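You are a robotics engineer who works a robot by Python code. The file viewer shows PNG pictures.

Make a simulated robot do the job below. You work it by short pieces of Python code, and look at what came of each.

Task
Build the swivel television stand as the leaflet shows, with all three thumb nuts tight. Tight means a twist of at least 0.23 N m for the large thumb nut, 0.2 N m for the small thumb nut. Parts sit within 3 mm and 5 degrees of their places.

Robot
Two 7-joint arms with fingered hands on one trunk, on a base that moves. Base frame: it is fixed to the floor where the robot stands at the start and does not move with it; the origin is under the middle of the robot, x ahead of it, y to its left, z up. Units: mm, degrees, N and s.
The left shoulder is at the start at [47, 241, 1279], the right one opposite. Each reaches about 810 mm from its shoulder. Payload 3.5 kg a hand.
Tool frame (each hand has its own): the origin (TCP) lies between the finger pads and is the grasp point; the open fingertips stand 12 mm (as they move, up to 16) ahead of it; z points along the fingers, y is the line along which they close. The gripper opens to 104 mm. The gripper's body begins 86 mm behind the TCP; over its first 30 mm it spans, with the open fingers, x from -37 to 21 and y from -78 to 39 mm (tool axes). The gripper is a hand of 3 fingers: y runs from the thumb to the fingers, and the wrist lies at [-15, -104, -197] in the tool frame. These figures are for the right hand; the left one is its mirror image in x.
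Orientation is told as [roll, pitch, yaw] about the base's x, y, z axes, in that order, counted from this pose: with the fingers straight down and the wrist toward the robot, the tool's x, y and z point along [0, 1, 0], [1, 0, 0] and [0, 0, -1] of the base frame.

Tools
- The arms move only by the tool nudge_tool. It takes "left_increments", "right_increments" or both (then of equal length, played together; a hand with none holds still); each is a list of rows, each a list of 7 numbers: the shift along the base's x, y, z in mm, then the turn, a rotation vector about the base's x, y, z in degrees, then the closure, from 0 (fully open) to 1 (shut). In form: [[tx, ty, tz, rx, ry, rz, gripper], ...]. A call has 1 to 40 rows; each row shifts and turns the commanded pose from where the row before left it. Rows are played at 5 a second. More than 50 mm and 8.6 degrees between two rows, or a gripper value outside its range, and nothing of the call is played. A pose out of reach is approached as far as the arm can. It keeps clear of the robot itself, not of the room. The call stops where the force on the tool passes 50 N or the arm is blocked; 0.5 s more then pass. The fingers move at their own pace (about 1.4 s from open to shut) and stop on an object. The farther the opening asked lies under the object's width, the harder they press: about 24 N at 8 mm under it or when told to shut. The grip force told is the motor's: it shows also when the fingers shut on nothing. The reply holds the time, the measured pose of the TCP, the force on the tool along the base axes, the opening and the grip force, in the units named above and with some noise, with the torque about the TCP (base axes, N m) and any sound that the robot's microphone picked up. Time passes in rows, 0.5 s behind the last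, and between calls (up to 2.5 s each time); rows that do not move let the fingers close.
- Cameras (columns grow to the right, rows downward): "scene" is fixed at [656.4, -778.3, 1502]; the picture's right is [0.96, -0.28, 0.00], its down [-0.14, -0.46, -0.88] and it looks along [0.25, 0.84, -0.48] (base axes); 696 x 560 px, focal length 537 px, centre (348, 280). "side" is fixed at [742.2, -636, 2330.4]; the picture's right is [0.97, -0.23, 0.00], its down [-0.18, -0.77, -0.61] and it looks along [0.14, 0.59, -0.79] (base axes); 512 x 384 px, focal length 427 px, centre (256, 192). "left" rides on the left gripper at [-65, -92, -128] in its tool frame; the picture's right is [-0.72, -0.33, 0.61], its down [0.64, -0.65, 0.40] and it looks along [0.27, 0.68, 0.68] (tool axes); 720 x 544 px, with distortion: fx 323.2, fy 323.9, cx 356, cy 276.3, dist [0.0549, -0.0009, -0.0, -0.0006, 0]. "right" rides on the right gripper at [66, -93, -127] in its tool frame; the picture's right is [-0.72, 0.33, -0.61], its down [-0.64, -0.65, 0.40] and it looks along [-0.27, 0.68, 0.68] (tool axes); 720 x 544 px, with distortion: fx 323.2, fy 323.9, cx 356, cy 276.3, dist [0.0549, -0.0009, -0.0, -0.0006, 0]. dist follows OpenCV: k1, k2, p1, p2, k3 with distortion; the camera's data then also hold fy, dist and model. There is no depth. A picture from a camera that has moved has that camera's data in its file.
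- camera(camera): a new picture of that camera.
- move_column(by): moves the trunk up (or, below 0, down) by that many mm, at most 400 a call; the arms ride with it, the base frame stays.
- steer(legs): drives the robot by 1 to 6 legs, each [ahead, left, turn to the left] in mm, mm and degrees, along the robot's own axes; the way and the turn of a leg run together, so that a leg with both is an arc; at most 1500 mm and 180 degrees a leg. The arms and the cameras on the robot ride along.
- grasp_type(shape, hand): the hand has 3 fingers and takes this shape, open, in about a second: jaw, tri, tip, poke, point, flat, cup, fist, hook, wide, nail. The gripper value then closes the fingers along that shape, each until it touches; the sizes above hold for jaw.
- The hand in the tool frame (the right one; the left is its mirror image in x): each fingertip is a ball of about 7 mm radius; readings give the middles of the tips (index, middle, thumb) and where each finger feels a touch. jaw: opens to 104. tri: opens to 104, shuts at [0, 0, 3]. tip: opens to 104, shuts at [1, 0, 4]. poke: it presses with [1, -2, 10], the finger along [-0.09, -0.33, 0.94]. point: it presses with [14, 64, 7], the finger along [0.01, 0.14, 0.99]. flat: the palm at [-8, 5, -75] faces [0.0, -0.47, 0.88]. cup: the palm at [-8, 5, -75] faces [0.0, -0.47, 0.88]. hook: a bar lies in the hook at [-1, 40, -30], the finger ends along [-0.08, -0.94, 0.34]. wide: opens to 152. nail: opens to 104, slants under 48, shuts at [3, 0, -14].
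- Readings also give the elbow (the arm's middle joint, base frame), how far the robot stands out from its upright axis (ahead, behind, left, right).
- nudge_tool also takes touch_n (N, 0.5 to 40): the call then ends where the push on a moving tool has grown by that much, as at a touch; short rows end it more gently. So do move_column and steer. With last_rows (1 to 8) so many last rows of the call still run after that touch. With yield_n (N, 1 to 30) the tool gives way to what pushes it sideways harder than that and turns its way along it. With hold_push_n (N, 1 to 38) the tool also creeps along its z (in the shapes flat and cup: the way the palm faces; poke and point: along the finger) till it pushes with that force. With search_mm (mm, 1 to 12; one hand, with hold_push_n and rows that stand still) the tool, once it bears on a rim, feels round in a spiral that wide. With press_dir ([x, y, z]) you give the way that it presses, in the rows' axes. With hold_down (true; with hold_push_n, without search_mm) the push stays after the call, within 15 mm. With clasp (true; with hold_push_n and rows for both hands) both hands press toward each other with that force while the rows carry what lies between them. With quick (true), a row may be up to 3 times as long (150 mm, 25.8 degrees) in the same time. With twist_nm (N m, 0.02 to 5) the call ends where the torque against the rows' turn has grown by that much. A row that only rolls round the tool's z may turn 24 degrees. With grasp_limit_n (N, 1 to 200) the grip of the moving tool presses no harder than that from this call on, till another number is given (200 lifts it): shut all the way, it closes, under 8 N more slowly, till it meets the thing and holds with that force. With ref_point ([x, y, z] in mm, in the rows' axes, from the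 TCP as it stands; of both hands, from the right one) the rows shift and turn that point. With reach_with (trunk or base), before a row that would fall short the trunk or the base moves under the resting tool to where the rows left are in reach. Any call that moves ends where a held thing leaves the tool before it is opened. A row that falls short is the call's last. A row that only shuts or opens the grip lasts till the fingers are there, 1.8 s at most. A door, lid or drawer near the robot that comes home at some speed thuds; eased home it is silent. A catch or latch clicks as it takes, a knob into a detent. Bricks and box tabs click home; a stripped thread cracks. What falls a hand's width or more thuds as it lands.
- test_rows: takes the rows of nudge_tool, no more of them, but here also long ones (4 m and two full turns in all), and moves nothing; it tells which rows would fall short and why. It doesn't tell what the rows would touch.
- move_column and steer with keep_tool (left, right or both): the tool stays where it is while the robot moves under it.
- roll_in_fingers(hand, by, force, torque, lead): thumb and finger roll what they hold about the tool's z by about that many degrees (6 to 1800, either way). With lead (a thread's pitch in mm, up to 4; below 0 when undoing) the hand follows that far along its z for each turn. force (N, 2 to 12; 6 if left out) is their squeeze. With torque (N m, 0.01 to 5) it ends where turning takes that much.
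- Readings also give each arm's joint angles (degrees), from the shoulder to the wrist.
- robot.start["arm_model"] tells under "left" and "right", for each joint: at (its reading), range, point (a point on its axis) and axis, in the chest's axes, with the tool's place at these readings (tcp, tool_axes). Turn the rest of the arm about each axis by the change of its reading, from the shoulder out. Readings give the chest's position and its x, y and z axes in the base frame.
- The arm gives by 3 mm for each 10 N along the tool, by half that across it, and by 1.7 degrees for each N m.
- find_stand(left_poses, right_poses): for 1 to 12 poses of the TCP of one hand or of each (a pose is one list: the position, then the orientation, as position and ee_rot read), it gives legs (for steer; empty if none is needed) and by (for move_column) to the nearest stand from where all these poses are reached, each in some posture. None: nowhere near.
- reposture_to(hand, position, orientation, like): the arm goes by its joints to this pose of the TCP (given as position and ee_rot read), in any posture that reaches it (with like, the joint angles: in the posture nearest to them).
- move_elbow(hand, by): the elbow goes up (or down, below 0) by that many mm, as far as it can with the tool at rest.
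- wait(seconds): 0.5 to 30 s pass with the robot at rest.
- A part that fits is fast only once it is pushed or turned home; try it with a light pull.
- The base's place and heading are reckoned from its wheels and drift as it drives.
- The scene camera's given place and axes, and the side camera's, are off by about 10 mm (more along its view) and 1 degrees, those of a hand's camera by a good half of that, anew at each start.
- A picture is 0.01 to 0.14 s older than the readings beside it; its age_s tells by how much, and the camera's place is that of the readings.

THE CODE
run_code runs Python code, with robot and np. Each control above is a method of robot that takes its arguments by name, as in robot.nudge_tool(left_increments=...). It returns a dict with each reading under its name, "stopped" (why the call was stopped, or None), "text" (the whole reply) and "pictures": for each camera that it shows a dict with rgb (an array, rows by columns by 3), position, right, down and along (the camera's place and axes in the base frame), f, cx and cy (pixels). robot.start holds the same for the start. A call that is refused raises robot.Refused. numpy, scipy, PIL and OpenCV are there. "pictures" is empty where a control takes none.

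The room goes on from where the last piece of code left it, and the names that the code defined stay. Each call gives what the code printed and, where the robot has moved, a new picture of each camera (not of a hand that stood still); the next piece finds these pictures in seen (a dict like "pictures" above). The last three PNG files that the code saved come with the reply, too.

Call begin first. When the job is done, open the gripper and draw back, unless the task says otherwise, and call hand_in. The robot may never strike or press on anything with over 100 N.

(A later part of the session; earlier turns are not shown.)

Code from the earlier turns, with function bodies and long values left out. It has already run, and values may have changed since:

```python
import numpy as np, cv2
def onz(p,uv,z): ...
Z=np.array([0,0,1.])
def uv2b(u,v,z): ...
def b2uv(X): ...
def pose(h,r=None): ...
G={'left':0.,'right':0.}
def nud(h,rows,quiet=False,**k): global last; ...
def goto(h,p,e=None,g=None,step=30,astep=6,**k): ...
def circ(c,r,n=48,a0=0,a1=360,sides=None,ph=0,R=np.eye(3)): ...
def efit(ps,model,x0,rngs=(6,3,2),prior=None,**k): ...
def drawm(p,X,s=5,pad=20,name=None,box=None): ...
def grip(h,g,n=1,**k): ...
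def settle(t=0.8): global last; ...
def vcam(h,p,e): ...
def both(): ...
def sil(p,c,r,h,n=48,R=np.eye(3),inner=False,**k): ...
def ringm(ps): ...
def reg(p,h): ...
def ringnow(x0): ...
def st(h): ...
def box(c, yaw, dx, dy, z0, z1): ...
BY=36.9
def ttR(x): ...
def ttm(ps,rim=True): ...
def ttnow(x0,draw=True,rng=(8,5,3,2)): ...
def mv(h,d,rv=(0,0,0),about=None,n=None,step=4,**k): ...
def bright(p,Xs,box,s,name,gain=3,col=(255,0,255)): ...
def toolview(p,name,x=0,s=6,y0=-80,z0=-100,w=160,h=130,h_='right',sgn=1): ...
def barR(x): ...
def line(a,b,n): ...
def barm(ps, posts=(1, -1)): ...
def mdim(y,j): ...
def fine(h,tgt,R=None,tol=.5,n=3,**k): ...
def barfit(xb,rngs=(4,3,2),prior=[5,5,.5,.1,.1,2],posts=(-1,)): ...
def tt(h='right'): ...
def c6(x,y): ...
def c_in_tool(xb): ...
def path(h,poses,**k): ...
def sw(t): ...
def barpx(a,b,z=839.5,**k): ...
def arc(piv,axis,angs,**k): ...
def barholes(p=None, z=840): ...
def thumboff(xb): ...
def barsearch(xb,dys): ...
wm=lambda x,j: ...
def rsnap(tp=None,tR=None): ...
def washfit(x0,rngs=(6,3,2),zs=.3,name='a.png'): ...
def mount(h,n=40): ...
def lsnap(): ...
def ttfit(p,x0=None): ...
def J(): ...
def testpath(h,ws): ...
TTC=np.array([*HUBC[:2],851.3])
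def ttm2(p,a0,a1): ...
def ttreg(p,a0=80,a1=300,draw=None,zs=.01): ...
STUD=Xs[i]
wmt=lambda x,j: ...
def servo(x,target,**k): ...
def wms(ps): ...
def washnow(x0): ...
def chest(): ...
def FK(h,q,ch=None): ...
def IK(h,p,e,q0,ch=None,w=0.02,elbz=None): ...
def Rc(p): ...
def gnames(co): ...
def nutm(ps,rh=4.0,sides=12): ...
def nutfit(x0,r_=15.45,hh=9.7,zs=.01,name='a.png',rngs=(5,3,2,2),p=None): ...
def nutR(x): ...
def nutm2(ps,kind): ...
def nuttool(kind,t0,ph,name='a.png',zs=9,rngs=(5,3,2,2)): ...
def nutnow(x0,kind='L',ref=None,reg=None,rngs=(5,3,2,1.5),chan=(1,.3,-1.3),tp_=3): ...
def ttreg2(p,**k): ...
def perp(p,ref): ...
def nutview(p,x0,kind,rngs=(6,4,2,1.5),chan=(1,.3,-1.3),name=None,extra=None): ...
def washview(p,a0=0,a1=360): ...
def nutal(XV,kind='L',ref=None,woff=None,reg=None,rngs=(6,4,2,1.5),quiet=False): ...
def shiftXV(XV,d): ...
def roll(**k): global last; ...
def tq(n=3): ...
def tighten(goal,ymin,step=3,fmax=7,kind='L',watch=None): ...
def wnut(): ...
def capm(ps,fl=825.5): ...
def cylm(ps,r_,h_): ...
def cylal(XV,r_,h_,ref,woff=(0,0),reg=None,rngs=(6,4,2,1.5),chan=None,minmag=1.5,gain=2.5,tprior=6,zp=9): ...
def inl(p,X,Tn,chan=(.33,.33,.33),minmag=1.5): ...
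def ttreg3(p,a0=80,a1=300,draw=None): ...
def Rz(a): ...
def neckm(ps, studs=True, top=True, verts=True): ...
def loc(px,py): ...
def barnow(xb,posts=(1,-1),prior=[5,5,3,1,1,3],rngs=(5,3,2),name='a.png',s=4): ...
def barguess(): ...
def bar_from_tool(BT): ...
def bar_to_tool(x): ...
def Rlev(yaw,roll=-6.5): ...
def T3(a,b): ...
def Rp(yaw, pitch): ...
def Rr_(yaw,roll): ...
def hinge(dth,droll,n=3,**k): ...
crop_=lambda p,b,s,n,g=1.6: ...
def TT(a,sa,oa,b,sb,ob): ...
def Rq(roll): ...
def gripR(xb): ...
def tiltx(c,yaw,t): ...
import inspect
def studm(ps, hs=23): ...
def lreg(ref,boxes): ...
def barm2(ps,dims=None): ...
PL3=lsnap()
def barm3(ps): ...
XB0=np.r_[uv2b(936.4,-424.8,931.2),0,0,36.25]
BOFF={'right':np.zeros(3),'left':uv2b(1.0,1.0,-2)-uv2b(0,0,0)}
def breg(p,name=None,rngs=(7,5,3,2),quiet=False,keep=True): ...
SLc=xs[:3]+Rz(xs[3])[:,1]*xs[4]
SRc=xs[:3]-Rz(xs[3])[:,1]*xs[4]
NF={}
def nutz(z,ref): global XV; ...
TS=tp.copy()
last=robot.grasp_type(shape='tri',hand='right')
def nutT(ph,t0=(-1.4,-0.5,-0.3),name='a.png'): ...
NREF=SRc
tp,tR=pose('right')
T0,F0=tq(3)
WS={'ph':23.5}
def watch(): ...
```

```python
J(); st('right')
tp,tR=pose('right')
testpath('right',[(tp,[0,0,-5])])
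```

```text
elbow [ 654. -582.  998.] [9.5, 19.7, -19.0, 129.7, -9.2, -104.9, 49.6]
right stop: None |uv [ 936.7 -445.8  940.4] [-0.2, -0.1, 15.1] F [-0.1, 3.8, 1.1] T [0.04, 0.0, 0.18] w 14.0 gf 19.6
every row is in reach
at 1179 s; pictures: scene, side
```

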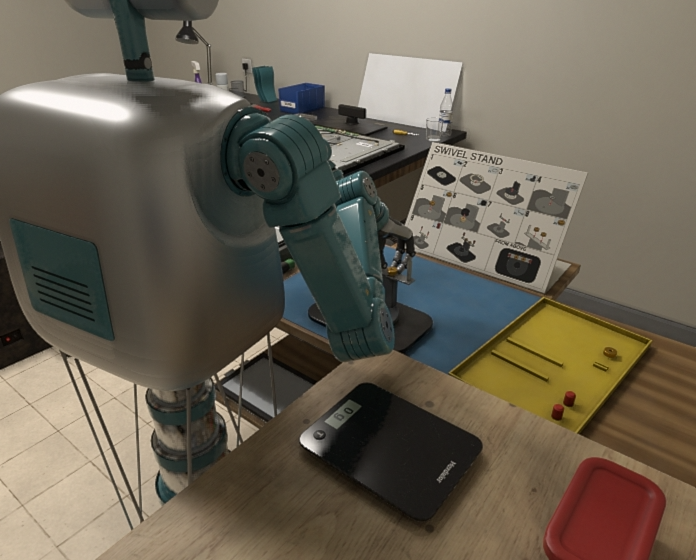

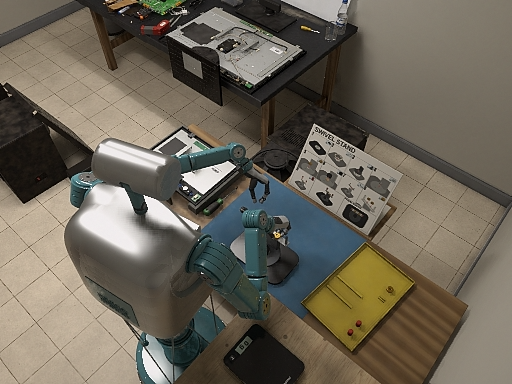

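```python
mv('right',(0,0,0),rv=(0,0,14),n=5); print(tq(2))
grip('right',0.62,1); settle(.5); tt()
tp,tR=pose('right'); print(b2uv(tp))
mv('right',(0,0,14),n=4)
goto('right',np.r_[tp[:2],tp[2]+14],[0,0,64.5],step=6,astep=4); settle(.6); J()
mv('right',(0,0,-14),n=8,touch_n=2.5); settle(.8); tt()
x=nutT(20)
```

```text
right stop: None |uv [ 936.4 -448.2  940.4] [0.1, -0.4, 28.7] F [2.2, 1.6, 0.1] T [0.02, 0.01, 0.04] w 13.9 gf 20.3
(array([-0., -0., -0.]), array([1.08, 0.22, 0.41]))
right stop: None |uv [ 936.3 -448.   940.4] [0.1, -0.2, 28.6] F [0.3, 0.1, 0.0] T [-0.01, -0.01, 0.02] w 38.5 gf 0.0
tips [[8.2, 26.7, 4.1], [-8.2, 27.3, 4.1], [0.0, -28.1, 3.1]] touch None meanF [-0.02, -0.23, -0.04]
[ 936.43 -447.97  940.5 ]
right stop: None |uv [ 937.5 -447.4  953.8] [0.1, -0.4, 28.6] F [-0.5, 0.5, 0.0] T [0.0, 0.01, 0.01] w 39.0 gf 0.3
right stop: None |uv [ 934.6 -447.5  956.2] [-0.3, 0.3, 64.3] F [0.6, 0.0, 0.0] T [0.0, -0.02, 0.0] w 39.0 gf 0.1
elbow [ 652. -677. 1042.] [6.8, 39.0, -9.5, 130.3, 34.5, -81.8, 15.0]
right stop: None |uv [ 935.7 -447.2  941. ] [-0.3, 0.3, 64.7] F [-0.6, 0.2, 0.8] T [0.03, -0.04, 0.01] w 39.0 gf 0.1
tips [[8.2, 26.7, 4.1], [-8.2, 27.3, 4.1], [0.0, -28.1, 3.1]] touch None meanF [0.1, -0.05, 0.27]
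nut tool [-2.61  1.73  0.15] ph 20.6 0.13 [64] | by bar [-1.22 -0.26 -3.36]
at 1190 s; pictures: scene, right, side, a.png
```

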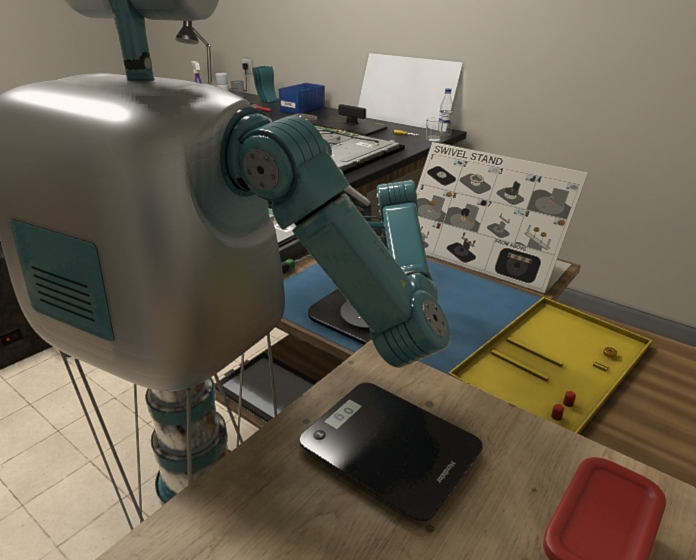

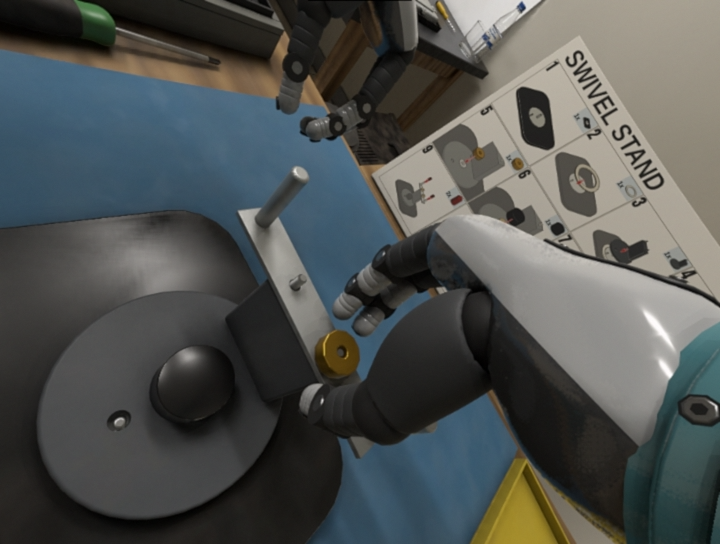

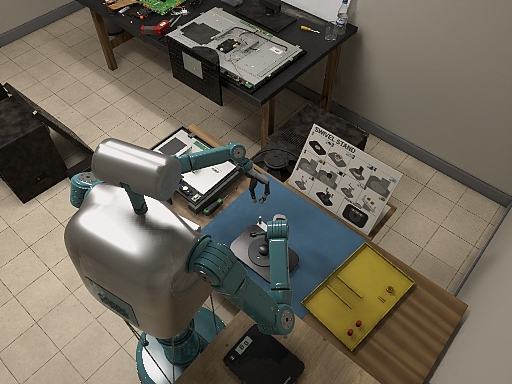

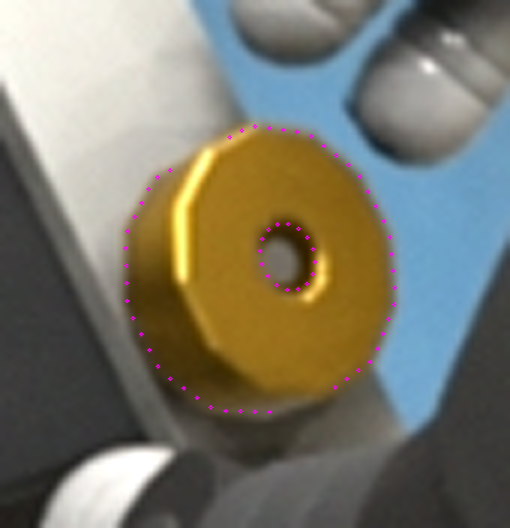

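```python
tp,tR=pose('right'); mv('right',-tR[:,0]*0.4+tR[:,1]*0.7)
grip('right',1.0,1,grasp_limit_n=8); grip('right',1.0,3,grasp_limit_n=20); tt()
def tighten2(goal,ymin,step=3,fmax=7,watch=None,n=3):
    F=np.zeros(3)
    while True:
        yaw=last['right_ee_rot'][2]
        if yaw-step<ymin: print('range end'); return False
        d=np.clip(F*np.array([.1,.1,0]),-.4,.4)*(np.linalg.norm(F[:2])>1.2)
        r=nud('right',[[*(d/2),0,0,-step/2,1]]*2,quiet=True)
        T,F=tq(n)
        snd=[(k,v) for k,v in r.items() if 'sound' in k or 'hear' in k]
        print('yaw',last['right_ee_rot'][2],'Tz %.3f'%T[2],'F',F.round(1),'w',last['right_grip_width'],last['right_grip_force'],r['stopped'],snd,watch() if watch else '')
        if T[2]>=goal: return True
        if np.linalg.norm(F)>fmax or r['stopped'] or snd: print('force'); return False
WS['ph']=21.5
tighten2(0.245,22,step=3,watch=watch); tt(); J()
```

```text
right stop: None |uv [ 935.9 -447.5  939.7] [-0.3, 0.3, 64.7] F [-0.2, 0.3, 1.1] T [0.0, 0.01, -0.01] w 39.0 gf 0.0
right stop: None |uv [ 935.5 -447.7  939.6] [-0.3, 0.3, 64.7] F [-1.1, -1.3, 0.0] T [0.0, 0.0, 0.02] w 20.9 gf 4.1
right stop: None |uv [ 934.5 -447.8  941. ] [-0.3, 0.3, 64.7] F [-2.1, -3.8, 0.2] T [0.0, -0.02, 0.01] w 19.2 gf 19.6
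tips [[8.0, 13.3, 3.7], [-8.9, 14.9, 3.0], [-0.1, -15.9, 3.4]] touch [[4.9, 9.6, 3.2], [-6.8, 10.4, 3.1], [0.0, -11.5, 2.4]] meanF [-0.81, -2.1, 0.14]
yaw 61.6 Tz 0.030 F [-2.6 -2.5  0. ] w 18.6 20.0 None [] ('bar yaw 35.26', 'nut ph 17.5 (0.09)')
yaw 58.7 Tz 0.050 F [-2.5 -0.2 -0.3] w 18.3 19.3 None [] ('bar yaw 35.27', 'nut ph 14.6 (0.11)')
yaw 56.0 Tz 0.077 F [-2.8  0.2  0.1] w 18.3 20.1 None [] ('bar yaw 35.19', 'nut ph 15.4 (0.10)')
yaw 53.0 Tz 0.170 F [-3.1  0.6  0.1] w 17.9 20.0 None [] ('bar yaw 35.07', 'nut ph 17.8 (0.09)')
yaw 49.9 Tz 0.187 F [-0.8  0.5 -0. ] w 18.1 19.7 None [] ('bar yaw 35.01', 'nut ph 18.0 (0.11)')
yaw 46.9 Tz 0.197 F [ 0.2 -0.1 -0.1] w 17.8 19.8 None [] ('bar yaw 34.97', 'nut ph 18.0 (0.08)')
yaw 43.9 Tz 0.197 F [-0.  -0.1 -0.1] w 18.2 20.0 None [] ('bar yaw 34.87', 'nut ph 13.3 (0.11)')
yaw 41.1 Tz 0.213 F [ 0.6 -0.1 -0.1] w 18.1 19.6 None [] ('bar yaw 34.84', 'nut ph 10.9 (0.10)')
yaw 37.9 Tz 0.217 F [-1.8  2.4 -0.1] w 17.1 20.0 None [] ('bar yaw 34.80', 'nut ph 9.5 (0.11)')
yaw 35.1 Tz 0.220 F [ 0.   0.4 -0. ] w 17.5 20.3 None [] ('bar yaw 34.64', 'nut ph 6.4 (0.13)')
yaw 32.0 Tz 0.257 F [ 0.4 -0.  -0.1] w 17.2 20.1 None [] ('bar yaw 34.61', 'nut ph 3.7 (0.12)')
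tips [[7.8, 14.2, 3.1], [-8.7, 14.3, 3.0], [-1.3, -16.3, 2.9]] touch [[5.0, 10.6, 2.5], [-7.1, 11.9, 2.0], [-0.1, -11.3, 3.1]] meanF [0.28, -0.66, 0.0]
elbow [ 645. -617. 1005.] [6.7, 25.5, -15.1, 131.9, 4.0, -96.1, 38.7]
at 1217 s; pictures: scene, right, side
```

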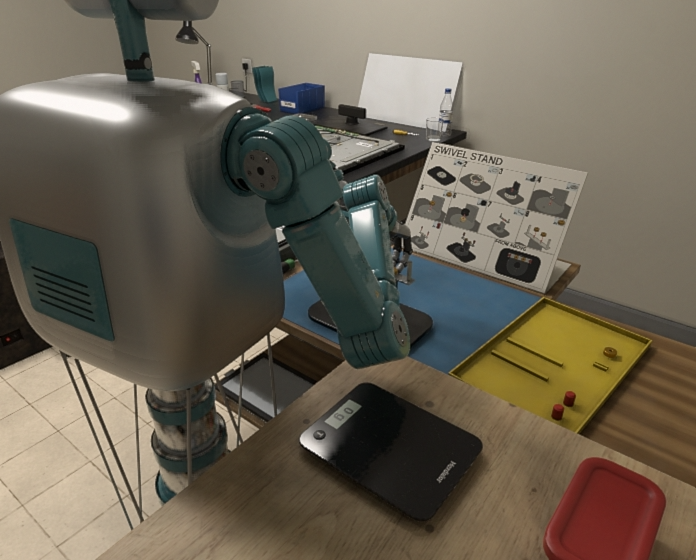

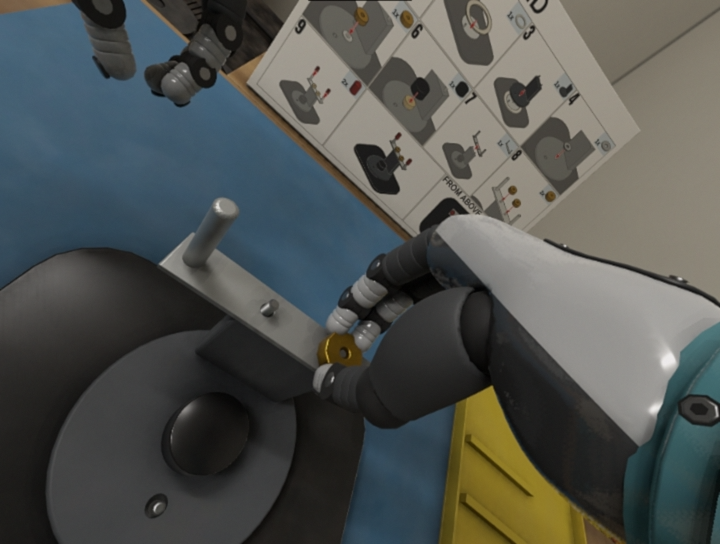

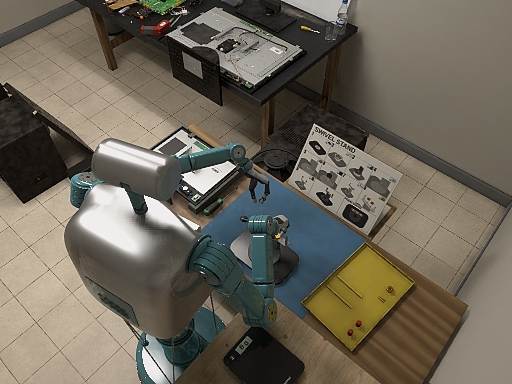

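```python
print(tq(8)); print(watch())
```

```text
(array([-0.01,  0.  ,  0.24]), array([ 0.34, -0.61,  0.21]))
('bar yaw 34.52', 'nut ph 2.1 (0.12)')
at 1221 s; pictures: scene, side
```

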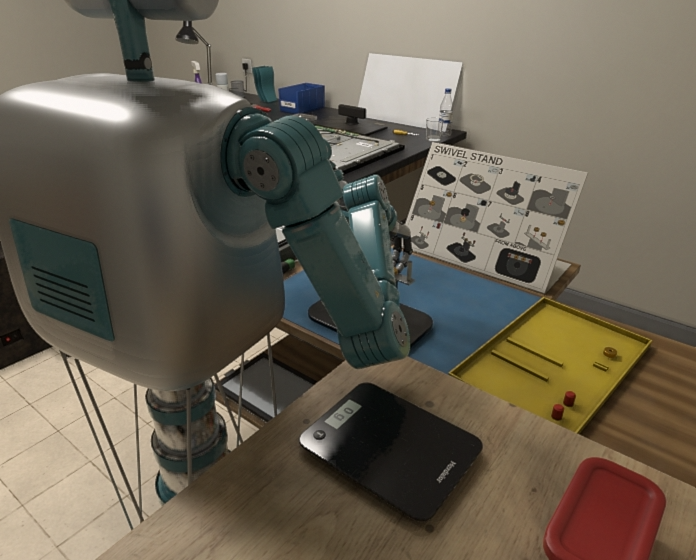

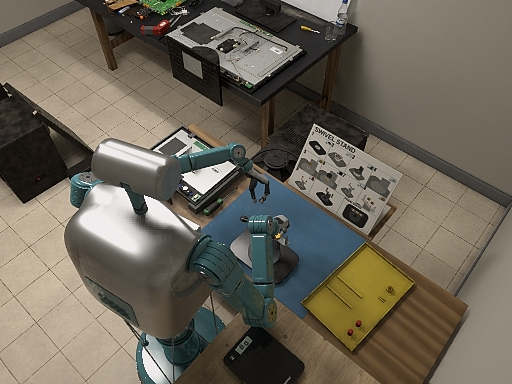

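```python
mv('right',(0,0,0),rv=(0,0,-3),n=2); print(tq(5),watch())
for i in range(5):
    mv('right',(0,0,0),rv=(0,0,3),n=2,quiet=True); T,F=tq(1); print(last['right_ee_rot'],T,F)
    if T[2]<0.06: break
grip('right',0.62,1); settle(.5); tt()
mv('right',(0,0,22),n=5)
goto('right',uv2b(962,-432,990),[0,0,35],step=8,astep=3); settle(.8)
PR4=rsnap(); PL4=lsnap()
for p,nm in ((PR4,'a.png'),(PL4,'b.png')):
    x0=XB0.copy(); x0[:3]+=BOFF[p['cam']]; x0[5]=35
    x,e,n=efit([p],barm3([p]),x0,rngs=(7,5,3,2),prior=[3,3,3,.3,.3,2]); print(b2uv(x[:3]),x[3:],e,n)
    q2=dict(p); q2['rgb']=np.clip(p['rgb']*1.3,0,255).astype(np.uint8); drawm(q2,barm3([p])(x,0)[0],s=4,pad=15,name=nm)
```

```text
right stop: None |uv [ 934.8 -446.3  940. ] [-0.1, 0.3, 29.2] F [-0.1, -1.0, 0.2] T [0.0, 0.02, 0.23] w 17.2 gf 19.5
(array([-0.  ,  0.  ,  0.24]), array([ 0.45, -0.35, -0.02])) ('bar yaw 34.48', 'nut ph -0.7 (0.17)')
[-0.1, 0.3, 31.9] [ 0.   -0.02  0.12] [-0.13 -0.42 -0.41]
[-0.1, 0.4, 34.7] [0.01 0.   0.05] [ 0.5  -0.44  0.01]
right stop: None |uv [ 934.8 -446.9  939.9] [-0.1, 0.4, 34.6] F [0.5, 0.0, -0.1] T [-0.01, 0.04, 0.01] w 39.6 gf 0.0
tips [[8.0, 26.9, 4.7], [-8.6, 26.4, 4.7], [-0.2, -28.1, 3.0]] touch None meanF [0.06, 0.33, 0.18]
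right stop: None |uv [ 935.3 -446.4  964. ] [0.0, 0.4, 34.7] F [-0.8, 1.3, -0.6] T [-0.02, 0.0, 0.0] w 39.5 gf 0.1
right stop: None |uv [ 960.6 -431.   988.3] [-0.3, -0.3, 35.1] F [0.3, -0.1, -0.3] T [0.0, 0.0, 0.01] w 39.5 gf 0.1
[ 934.46 -425.79  931.78] [ 0.23 -0.01 34.49] 0.17 [94]
[ 938.53 -422.19  931.48] [ 0.4   0.13 34.34] 0.27 [89]
at 1232 s; pictures: scene, right, side, a.png, b.png
```

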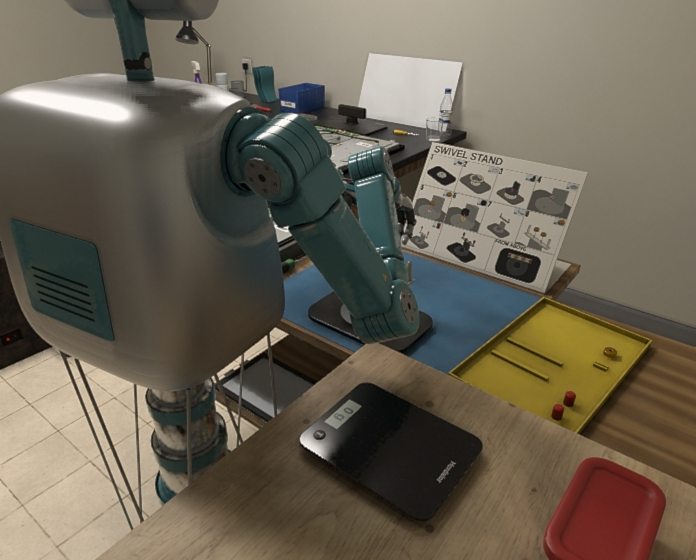

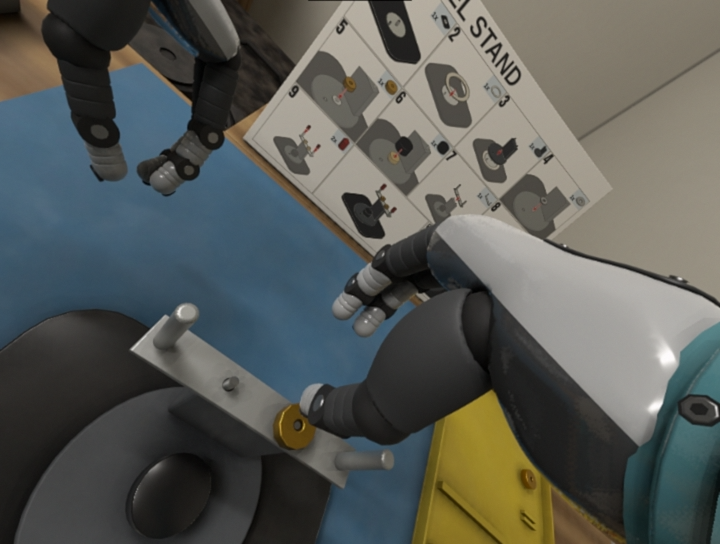

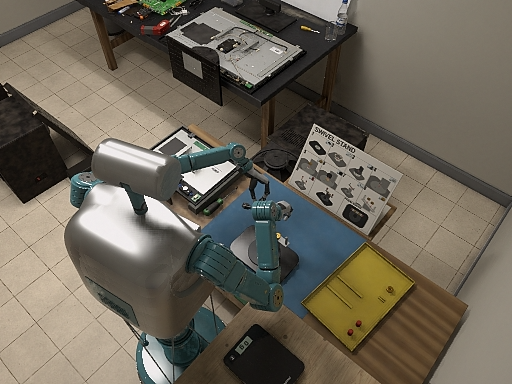

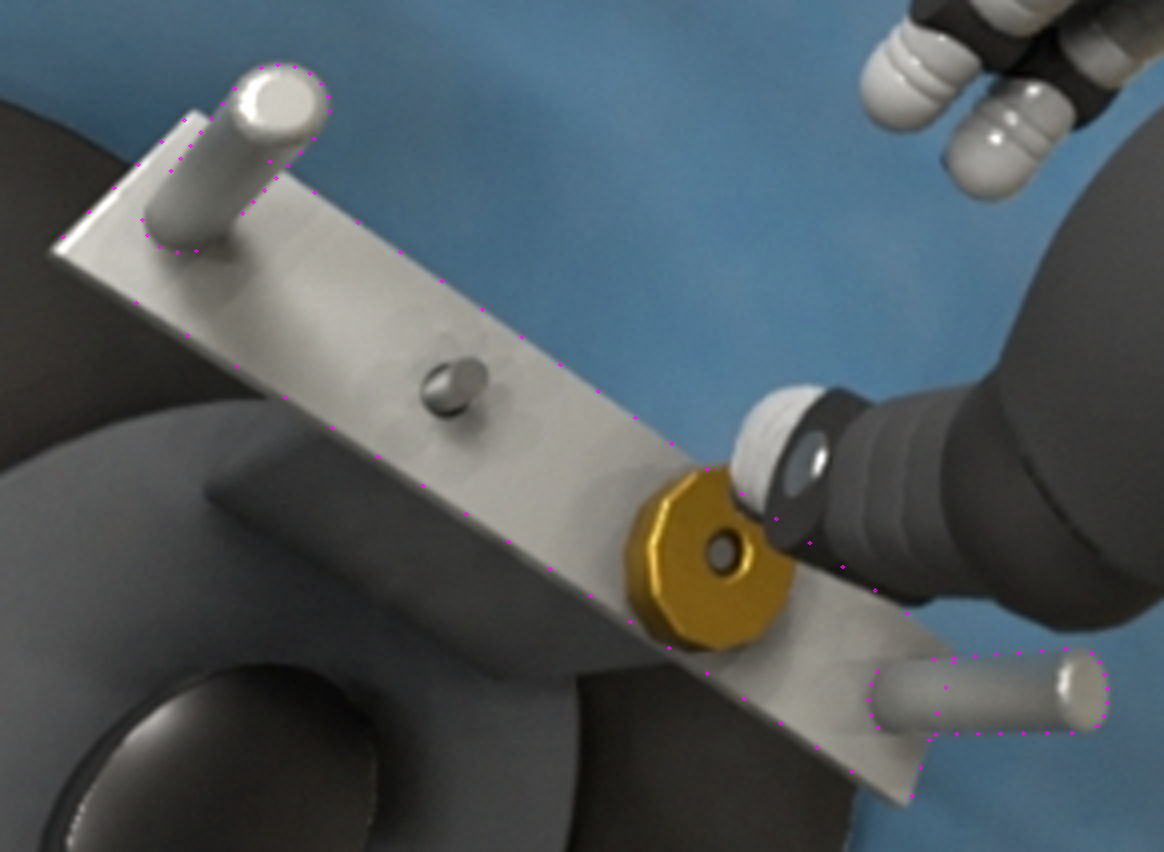

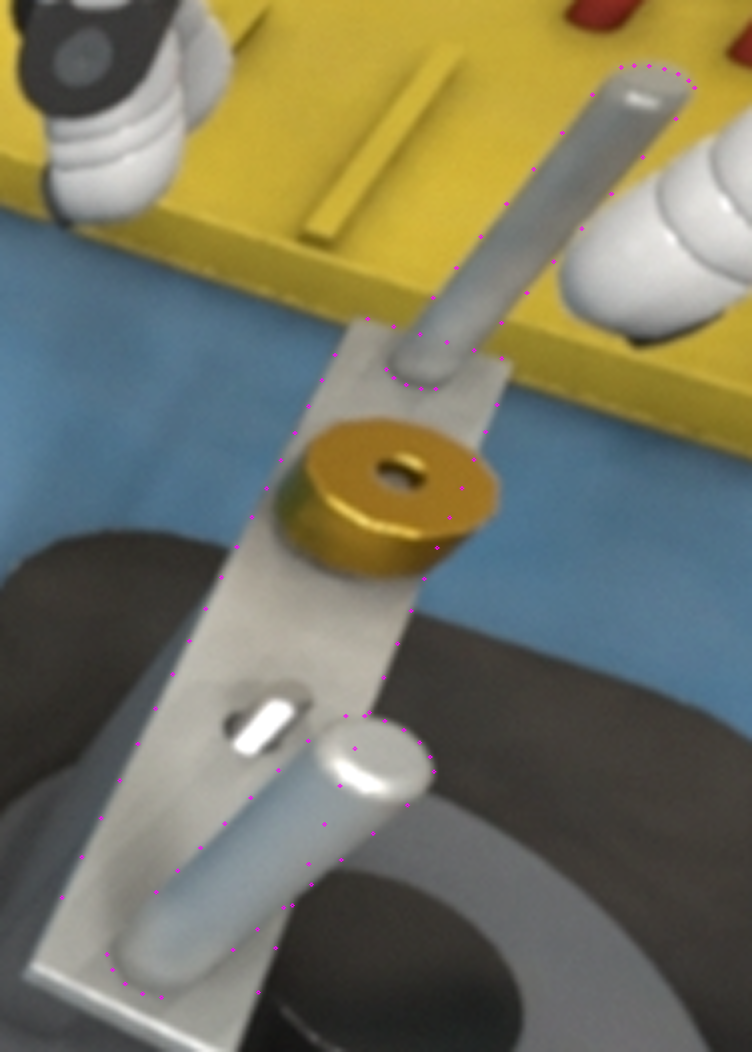

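```python
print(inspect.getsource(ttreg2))
def side(pa,pb,box,s,name,gain=2.2):
    from PIL import Image
    ims=[Image.fromarray(np.clip(p['rgb'][box[1]:box[3],box[0]:box[2]]*gain,0,255).astype(np.uint8)).resize(((box[2]-box[0])*s,(box[3]-box[1])*s),Image.BICUBIC) for p in (pa,pb)]
    o=Image.new('RGB',(ims[0].width*2,ims[0].height)); o.paste(ims[0],(0,0)); o.paste(ims[1],(ims[0].width,0)); o.save(name)
side(PL3,PL4,(470,150,720,544),3,'a.png')
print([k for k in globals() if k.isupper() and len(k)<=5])
```

```text
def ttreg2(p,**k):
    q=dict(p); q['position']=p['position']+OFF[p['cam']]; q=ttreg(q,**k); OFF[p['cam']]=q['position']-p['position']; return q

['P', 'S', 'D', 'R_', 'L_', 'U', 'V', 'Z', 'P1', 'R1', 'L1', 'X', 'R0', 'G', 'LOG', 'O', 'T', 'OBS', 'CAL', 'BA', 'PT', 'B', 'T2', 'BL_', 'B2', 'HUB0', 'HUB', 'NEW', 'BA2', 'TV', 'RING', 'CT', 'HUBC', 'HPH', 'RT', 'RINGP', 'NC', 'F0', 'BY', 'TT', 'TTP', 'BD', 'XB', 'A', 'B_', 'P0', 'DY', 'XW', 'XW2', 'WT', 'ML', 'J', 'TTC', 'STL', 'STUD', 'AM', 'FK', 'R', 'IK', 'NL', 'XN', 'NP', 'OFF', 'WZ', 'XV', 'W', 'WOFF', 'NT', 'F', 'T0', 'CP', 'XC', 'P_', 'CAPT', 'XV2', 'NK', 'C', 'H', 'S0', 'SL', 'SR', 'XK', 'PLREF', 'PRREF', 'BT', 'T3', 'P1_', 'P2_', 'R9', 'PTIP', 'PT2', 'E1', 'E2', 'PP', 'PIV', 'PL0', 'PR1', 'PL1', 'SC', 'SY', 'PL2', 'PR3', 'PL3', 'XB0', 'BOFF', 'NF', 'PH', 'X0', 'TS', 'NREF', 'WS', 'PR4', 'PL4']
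at 1232 s; pictures: a.png
```

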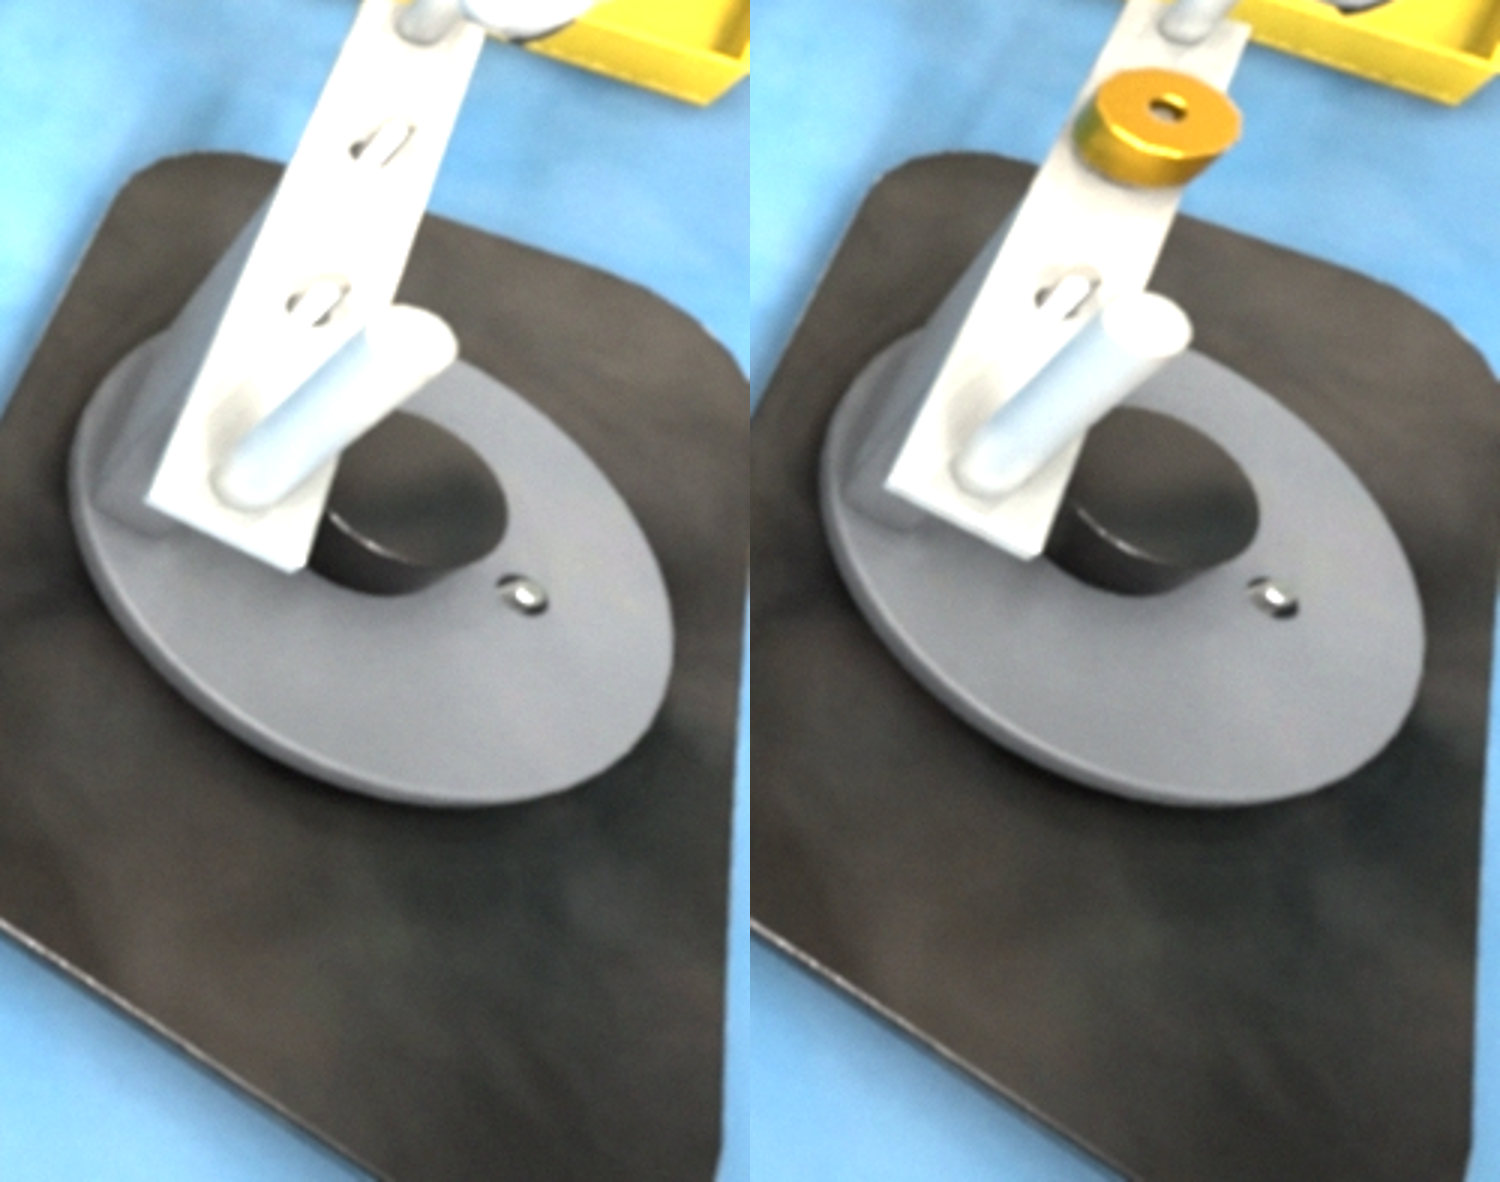

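```python
print('BY',BY,'TT',TT,'TTC',b2uv(np.array(TTC)[:3]),'STUD',b2uv(STUD))
def edgeyaw(p,pa,pb,z,name=None):
    A=onz(p,pa,z); B=onz(p,pb,z)
    def m(x,j):
        d=B-A; nn=np.array([-d[1],d[0],0])/np.linalg.norm(d); return line(A+nn*x[0],B+nn*x[1],30)
    x,e,n=efit([p],m,[0,0],rngs=(5,3,2),minmag=1); X=m(x,0)[0]; d=X[-1]-X[0]
    print('yaw',round(np.degrees(np.arctan2(d[1],d[0]))%90,2),b2uv(X[0]),b2uv(X[-1]),e,n); return X
X1=edgeyaw(PL4,(470+(845-750)/3,150+215/3),(470+(752-750)/3,150+425/3),835)
X2=edgeyaw(PL4,(470+(752-750)/3,150+918/3),(470+(1130-750)/3,150+1170/3),835)
X3=edgeyaw(PL4,(470+(1495-750)/3,150+700/3),(470+(1472-750)/3,150+1130/3),835)
X4=edgeyaw(PL4,(470+(1180-750)/3,150+213/3),(470+(1370-750)/3,150+273/3),835)
bright(PL4,np.r_[X1,X2,X3,X4],(400,150,720,544),3,'a.png',gain=2)
```

```text
BY 36.9 TT <function TT at 0x7fd321cf5300> TTC [ 890.24 -423.25  851.3 ] STUD [ 889.85 -423.77  861.35]
yaw 36.54 [ 976.59 -491.33  835.  ] [ 975.89 -416.12  835.  ] 0.09 [30]
yaw 36.8 [ 921.16 -292.92  835.  ] [ 859.09 -293.79  835.  ] 0.06 [30]
yaw 37.07 [ 805.67 -422.33  835.  ] [ 804.2  -343.56  835.  ] 0.05 [30]
yaw 36.81 [ 888.02 -551.85  835.  ] [ 846.41 -552.44  835.  ] 0.05 [30]
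at 1232 s; pictures: a.png
```

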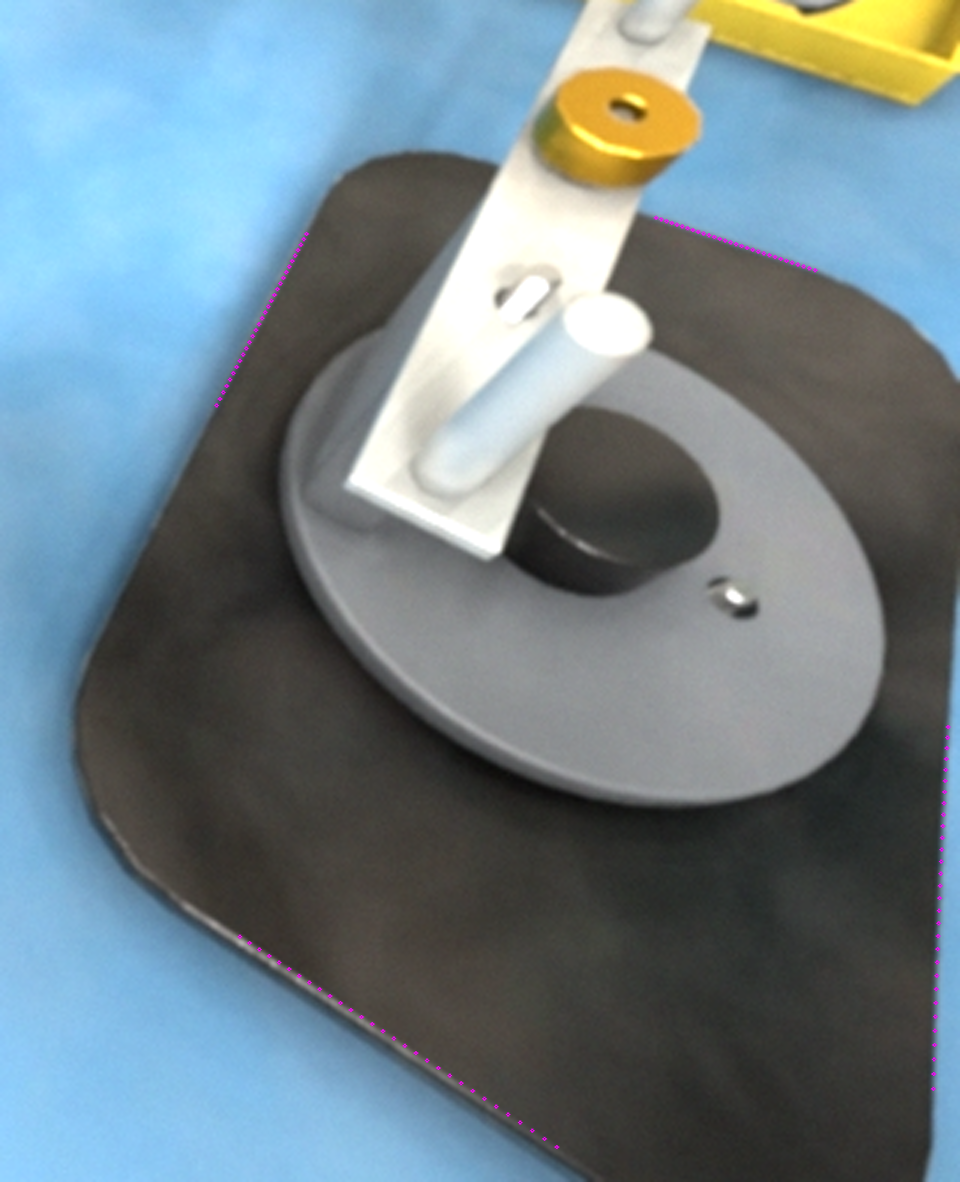

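```python
XBold=XB0.copy()
XB0=np.r_[uv2b(936.0,-425.8,931.2),0,0,34.45]
BOFF['right']=uv2b(-1.5,0,.6)-uv2b(0,0,0); BOFF['left']=uv2b(2.5,3.6,.3)-uv2b(0,0,0)
a=breg(PR4); b=breg(PL4)
def stud1(ps):
    def m(x,j):
        t=x[:3]; cam=ps[j]['position']; out=[]; w=np.cross(Z,cam-t); w/=np.linalg.norm(w)
        for s2 in (1,-1): out.append(line(t+s2*w*2.75-Z*8,t+s2*w*2.75,6))
        a=np.degrees(np.arctan2(*(t-cam)[1::-1])); out.append(circ(t,2.75,7,a-80,a+80))
        return np.concatenate([a for a,b in out]),np.concatenate([b for a,b in out])
    return m
x0=XB0[:3]+barR(XB0)[:,1]*23.3+Z*9
xs1,e,n=efit([a,b],stud1([a,b]),x0,rngs=(3,2,1.5),prior=[1,1,.2]); print(b2uv(xs1),barR(XB0).T@(xs1-XB0[:3]),e,n)
print('before',barR(XBold).T@(SLc-XBold[:3]),barR(XBold).T@(SRc-XBold[:3]))
for p,j,nm in ((a,0,'a.png'),(b,1,'c.png')):
    q=dict(p); q['rgb']=np.clip(p['rgb']*1.2,0,255).astype(np.uint8); drawm(q,stud1([a,b])(xs1,j)[0],s=12,pad=15,name=nm)
```

```text
breg right [-1.54  0.    0.56] [ 0.21 -0.01 34.49] 0.16 [94]
 breg left [2.51 3.5  0.19] [ 0.39  0.11 34.35] 0.25 [89]
[ 936.3  -402.23  940.22] [-0.33 23.57  9.02] 0.22 [19, 19]
before [ 0.04 23.44  9.01] [ -0.89 -22.68   9.01]
at 1232 s; pictures: a.png, c.png
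```

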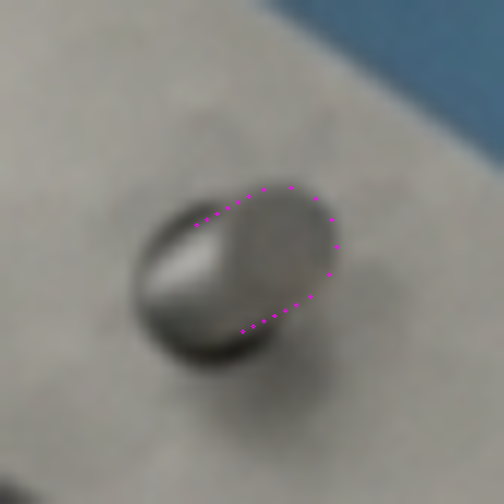

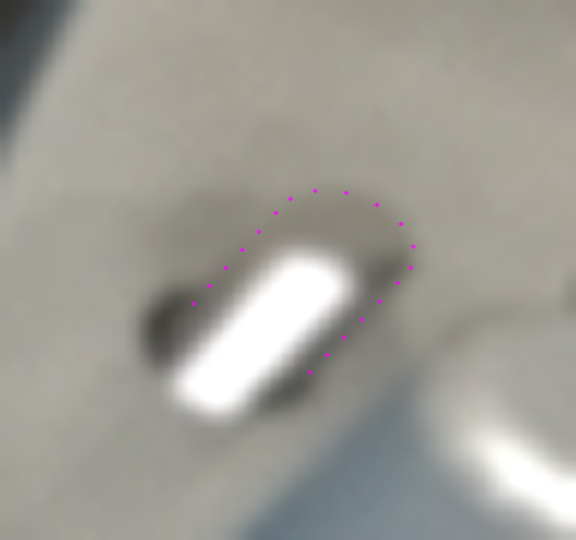

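```python
SLc=xs1.copy()
goto('right',uv2b(1020,-460,1003),[0,0,30],step=20)
goto('right',uv2b(1040,-650,980),[0,0,15],step=30)
last=robot.grasp_type(shape='tip',hand='right'); G['right']=0
X=NF['S1'][:3]
testpath('right',[(np.r_[X[:2],870],[0,0,-7]),(np.r_[X[:2],833],[0,0,-7])])
goto('right',np.r_[X[:2],866],[0,0,-7],g=0.65,step=25); settle(.8); J()
best=[]
for ph in (0,8,16,24):
    xn=nutfit(np.r_[X,12.6,8.6,ph,3.0]); best.append(xn)
```

```text
right stop: None |uv [1021.9 -460.3 1003.9] [0.2, 0.4, 30.1] F [-0.2, -0.3, -0.3] T [0.01, 0.0, -0.03] w 39.5 gf 0.0
right stop: None |uv [1038.4 -649.7  978.9] [0.0, -0.3, 14.7] F [-0.6, -0.4, -0.3] T [-0.03, 0.02, -0.03] w 39.5 gf 0.1
every row is in reach
right stop: None |uv [1091.5 -880.4  866.9] [0.2, 0.1, -7.0] F [-0.2, 0.0, 0.3] T [-0.01, 0.01, -0.04] w 35.4 gf 0.1
elbow [ 770. -677. 1122.] [41.3, 42.4, 10.1, 33.1, 14.4, -47.5, 18.5]
nut [1089.32 -879.09  837.69] [12.69  8.49  8.67  3.07] 0.11 [64] tool [-1.08 -2.49 29.31]
nut [1089.3  -879.08  837.69] [12.72  8.37  8.48  3.09] 0.1 [64] tool [-1.08 -2.52 29.31]
nut [1089.32 -879.07  837.69] [12.69  8.4   8.38  3.08] 0.1 [64] tool [-1.06 -2.52 29.31]
nut [1089.33 -879.06  837.69] [12.69  8.5  30.02  3.08] 0.23 [64] tool [-1.05 -2.51 29.31]
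at 1240 s; pictures: scene, right, side, a.png
```

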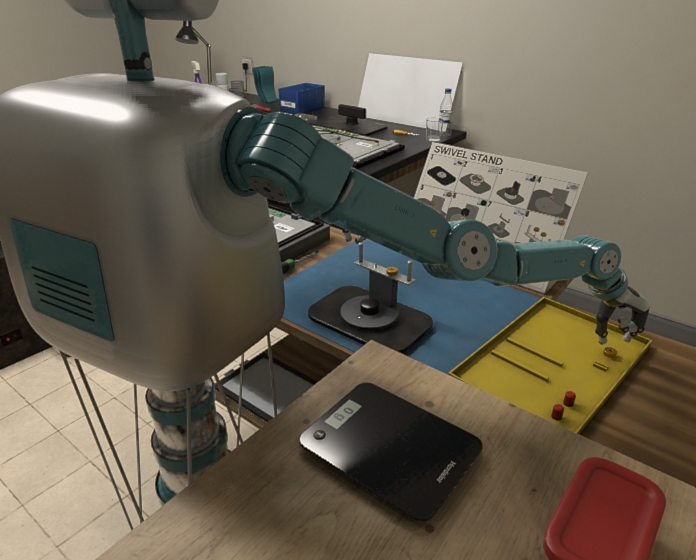

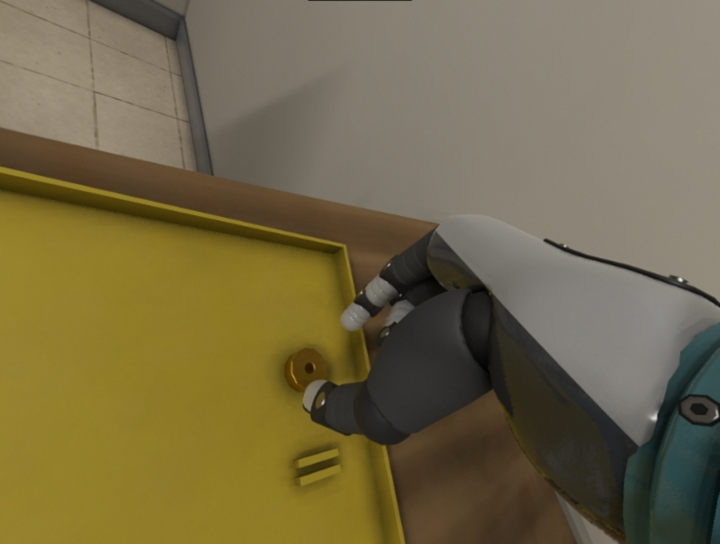

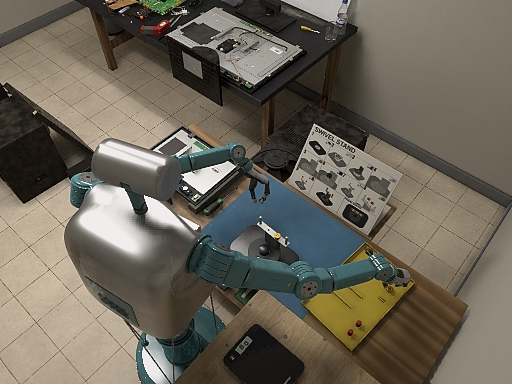

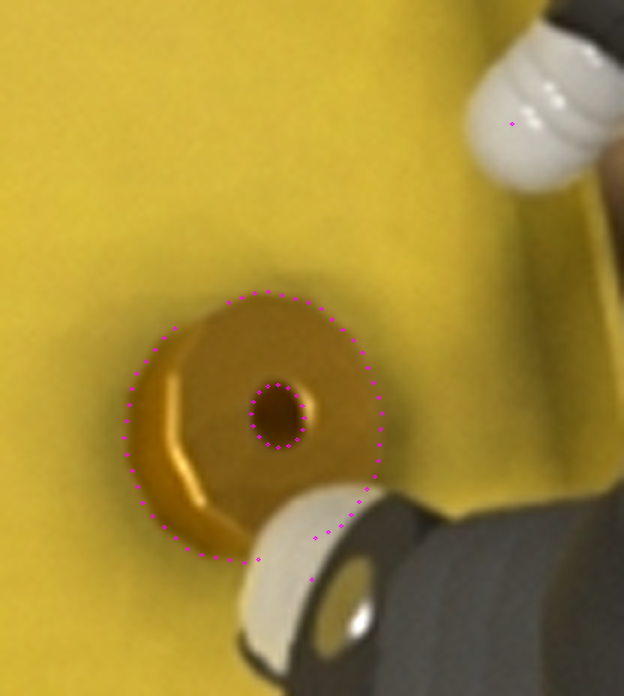

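```python
xn=best[1]; tp,tR=pose('right')
mv('right',-tR[:,1]*1.2+np.array([0,0,-15.]),n=5); settle(.6)
xn=nutfit(np.r_[xn[:3],12.7,8.6,8.5,3.0])
tp,tR=pose('right'); t=tR.T@(xn[:3]-tp)
mv('right',tR[:,0]*(t[0]+1.1)+tR[:,1]*(t[1]+1.0)+np.array([0,0,-10.]),n=4,touch_n=2.5)
mv('right',(0,0,-10),n=10,touch_n=2.0); settle(.6); tt(); J()
xn=nutfit(np.r_[xn[:3],12.7,8.6,8.5,3.0])
```

```text
right stop: None |uv [1090.7 -879.1  851.4] [0.1, 0.0, -7.0] F [-0.4, 0.0, 0.2] T [-0.01, -0.04, -0.02] w 35.4 gf 0.0
nut [1089.72 -879.21  837.69] [12.65  8.49  8.49  3.06] 0.1 [64] tool [-0.98 -0.6  13.81]
right stop: None |uv [1091.3 -879.3  842.6] [0.2, 0.0, -7.0] F [-0.3, 0.2, 0.2] T [-0.01, -0.02, 0.0] w 35.4 gf 0.1
right stop: stopped in row 10 (right hand): the force on the tool changed by as much as was asked; the |uv [1090.  -880.1  835.9] [0.1, 0.0, -7.0] F [0.2, 0.8, 0.5] T [0.0, -0.03, 0.0] w 35.4 gf 0.1
tips [[0.2, 24.9, 3.9], [-8.2, -3.5, -47.5], [0.3, -26.1, 2.6]] touch None meanF [0.06, 0.31, 0.85]
elbow [ 791. -666. 1134.] [47.5, 41.2, 9.3, 18.7, 12.8, -37.6, 15.4]
nut [1090.56 -879.67  837.69] [12.67  8.51  7.92  3.06] 0.16 [64] tool [-0.37  0.69 -1.49]
at 1246 s; pictures: scene, right, side, a.png
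```

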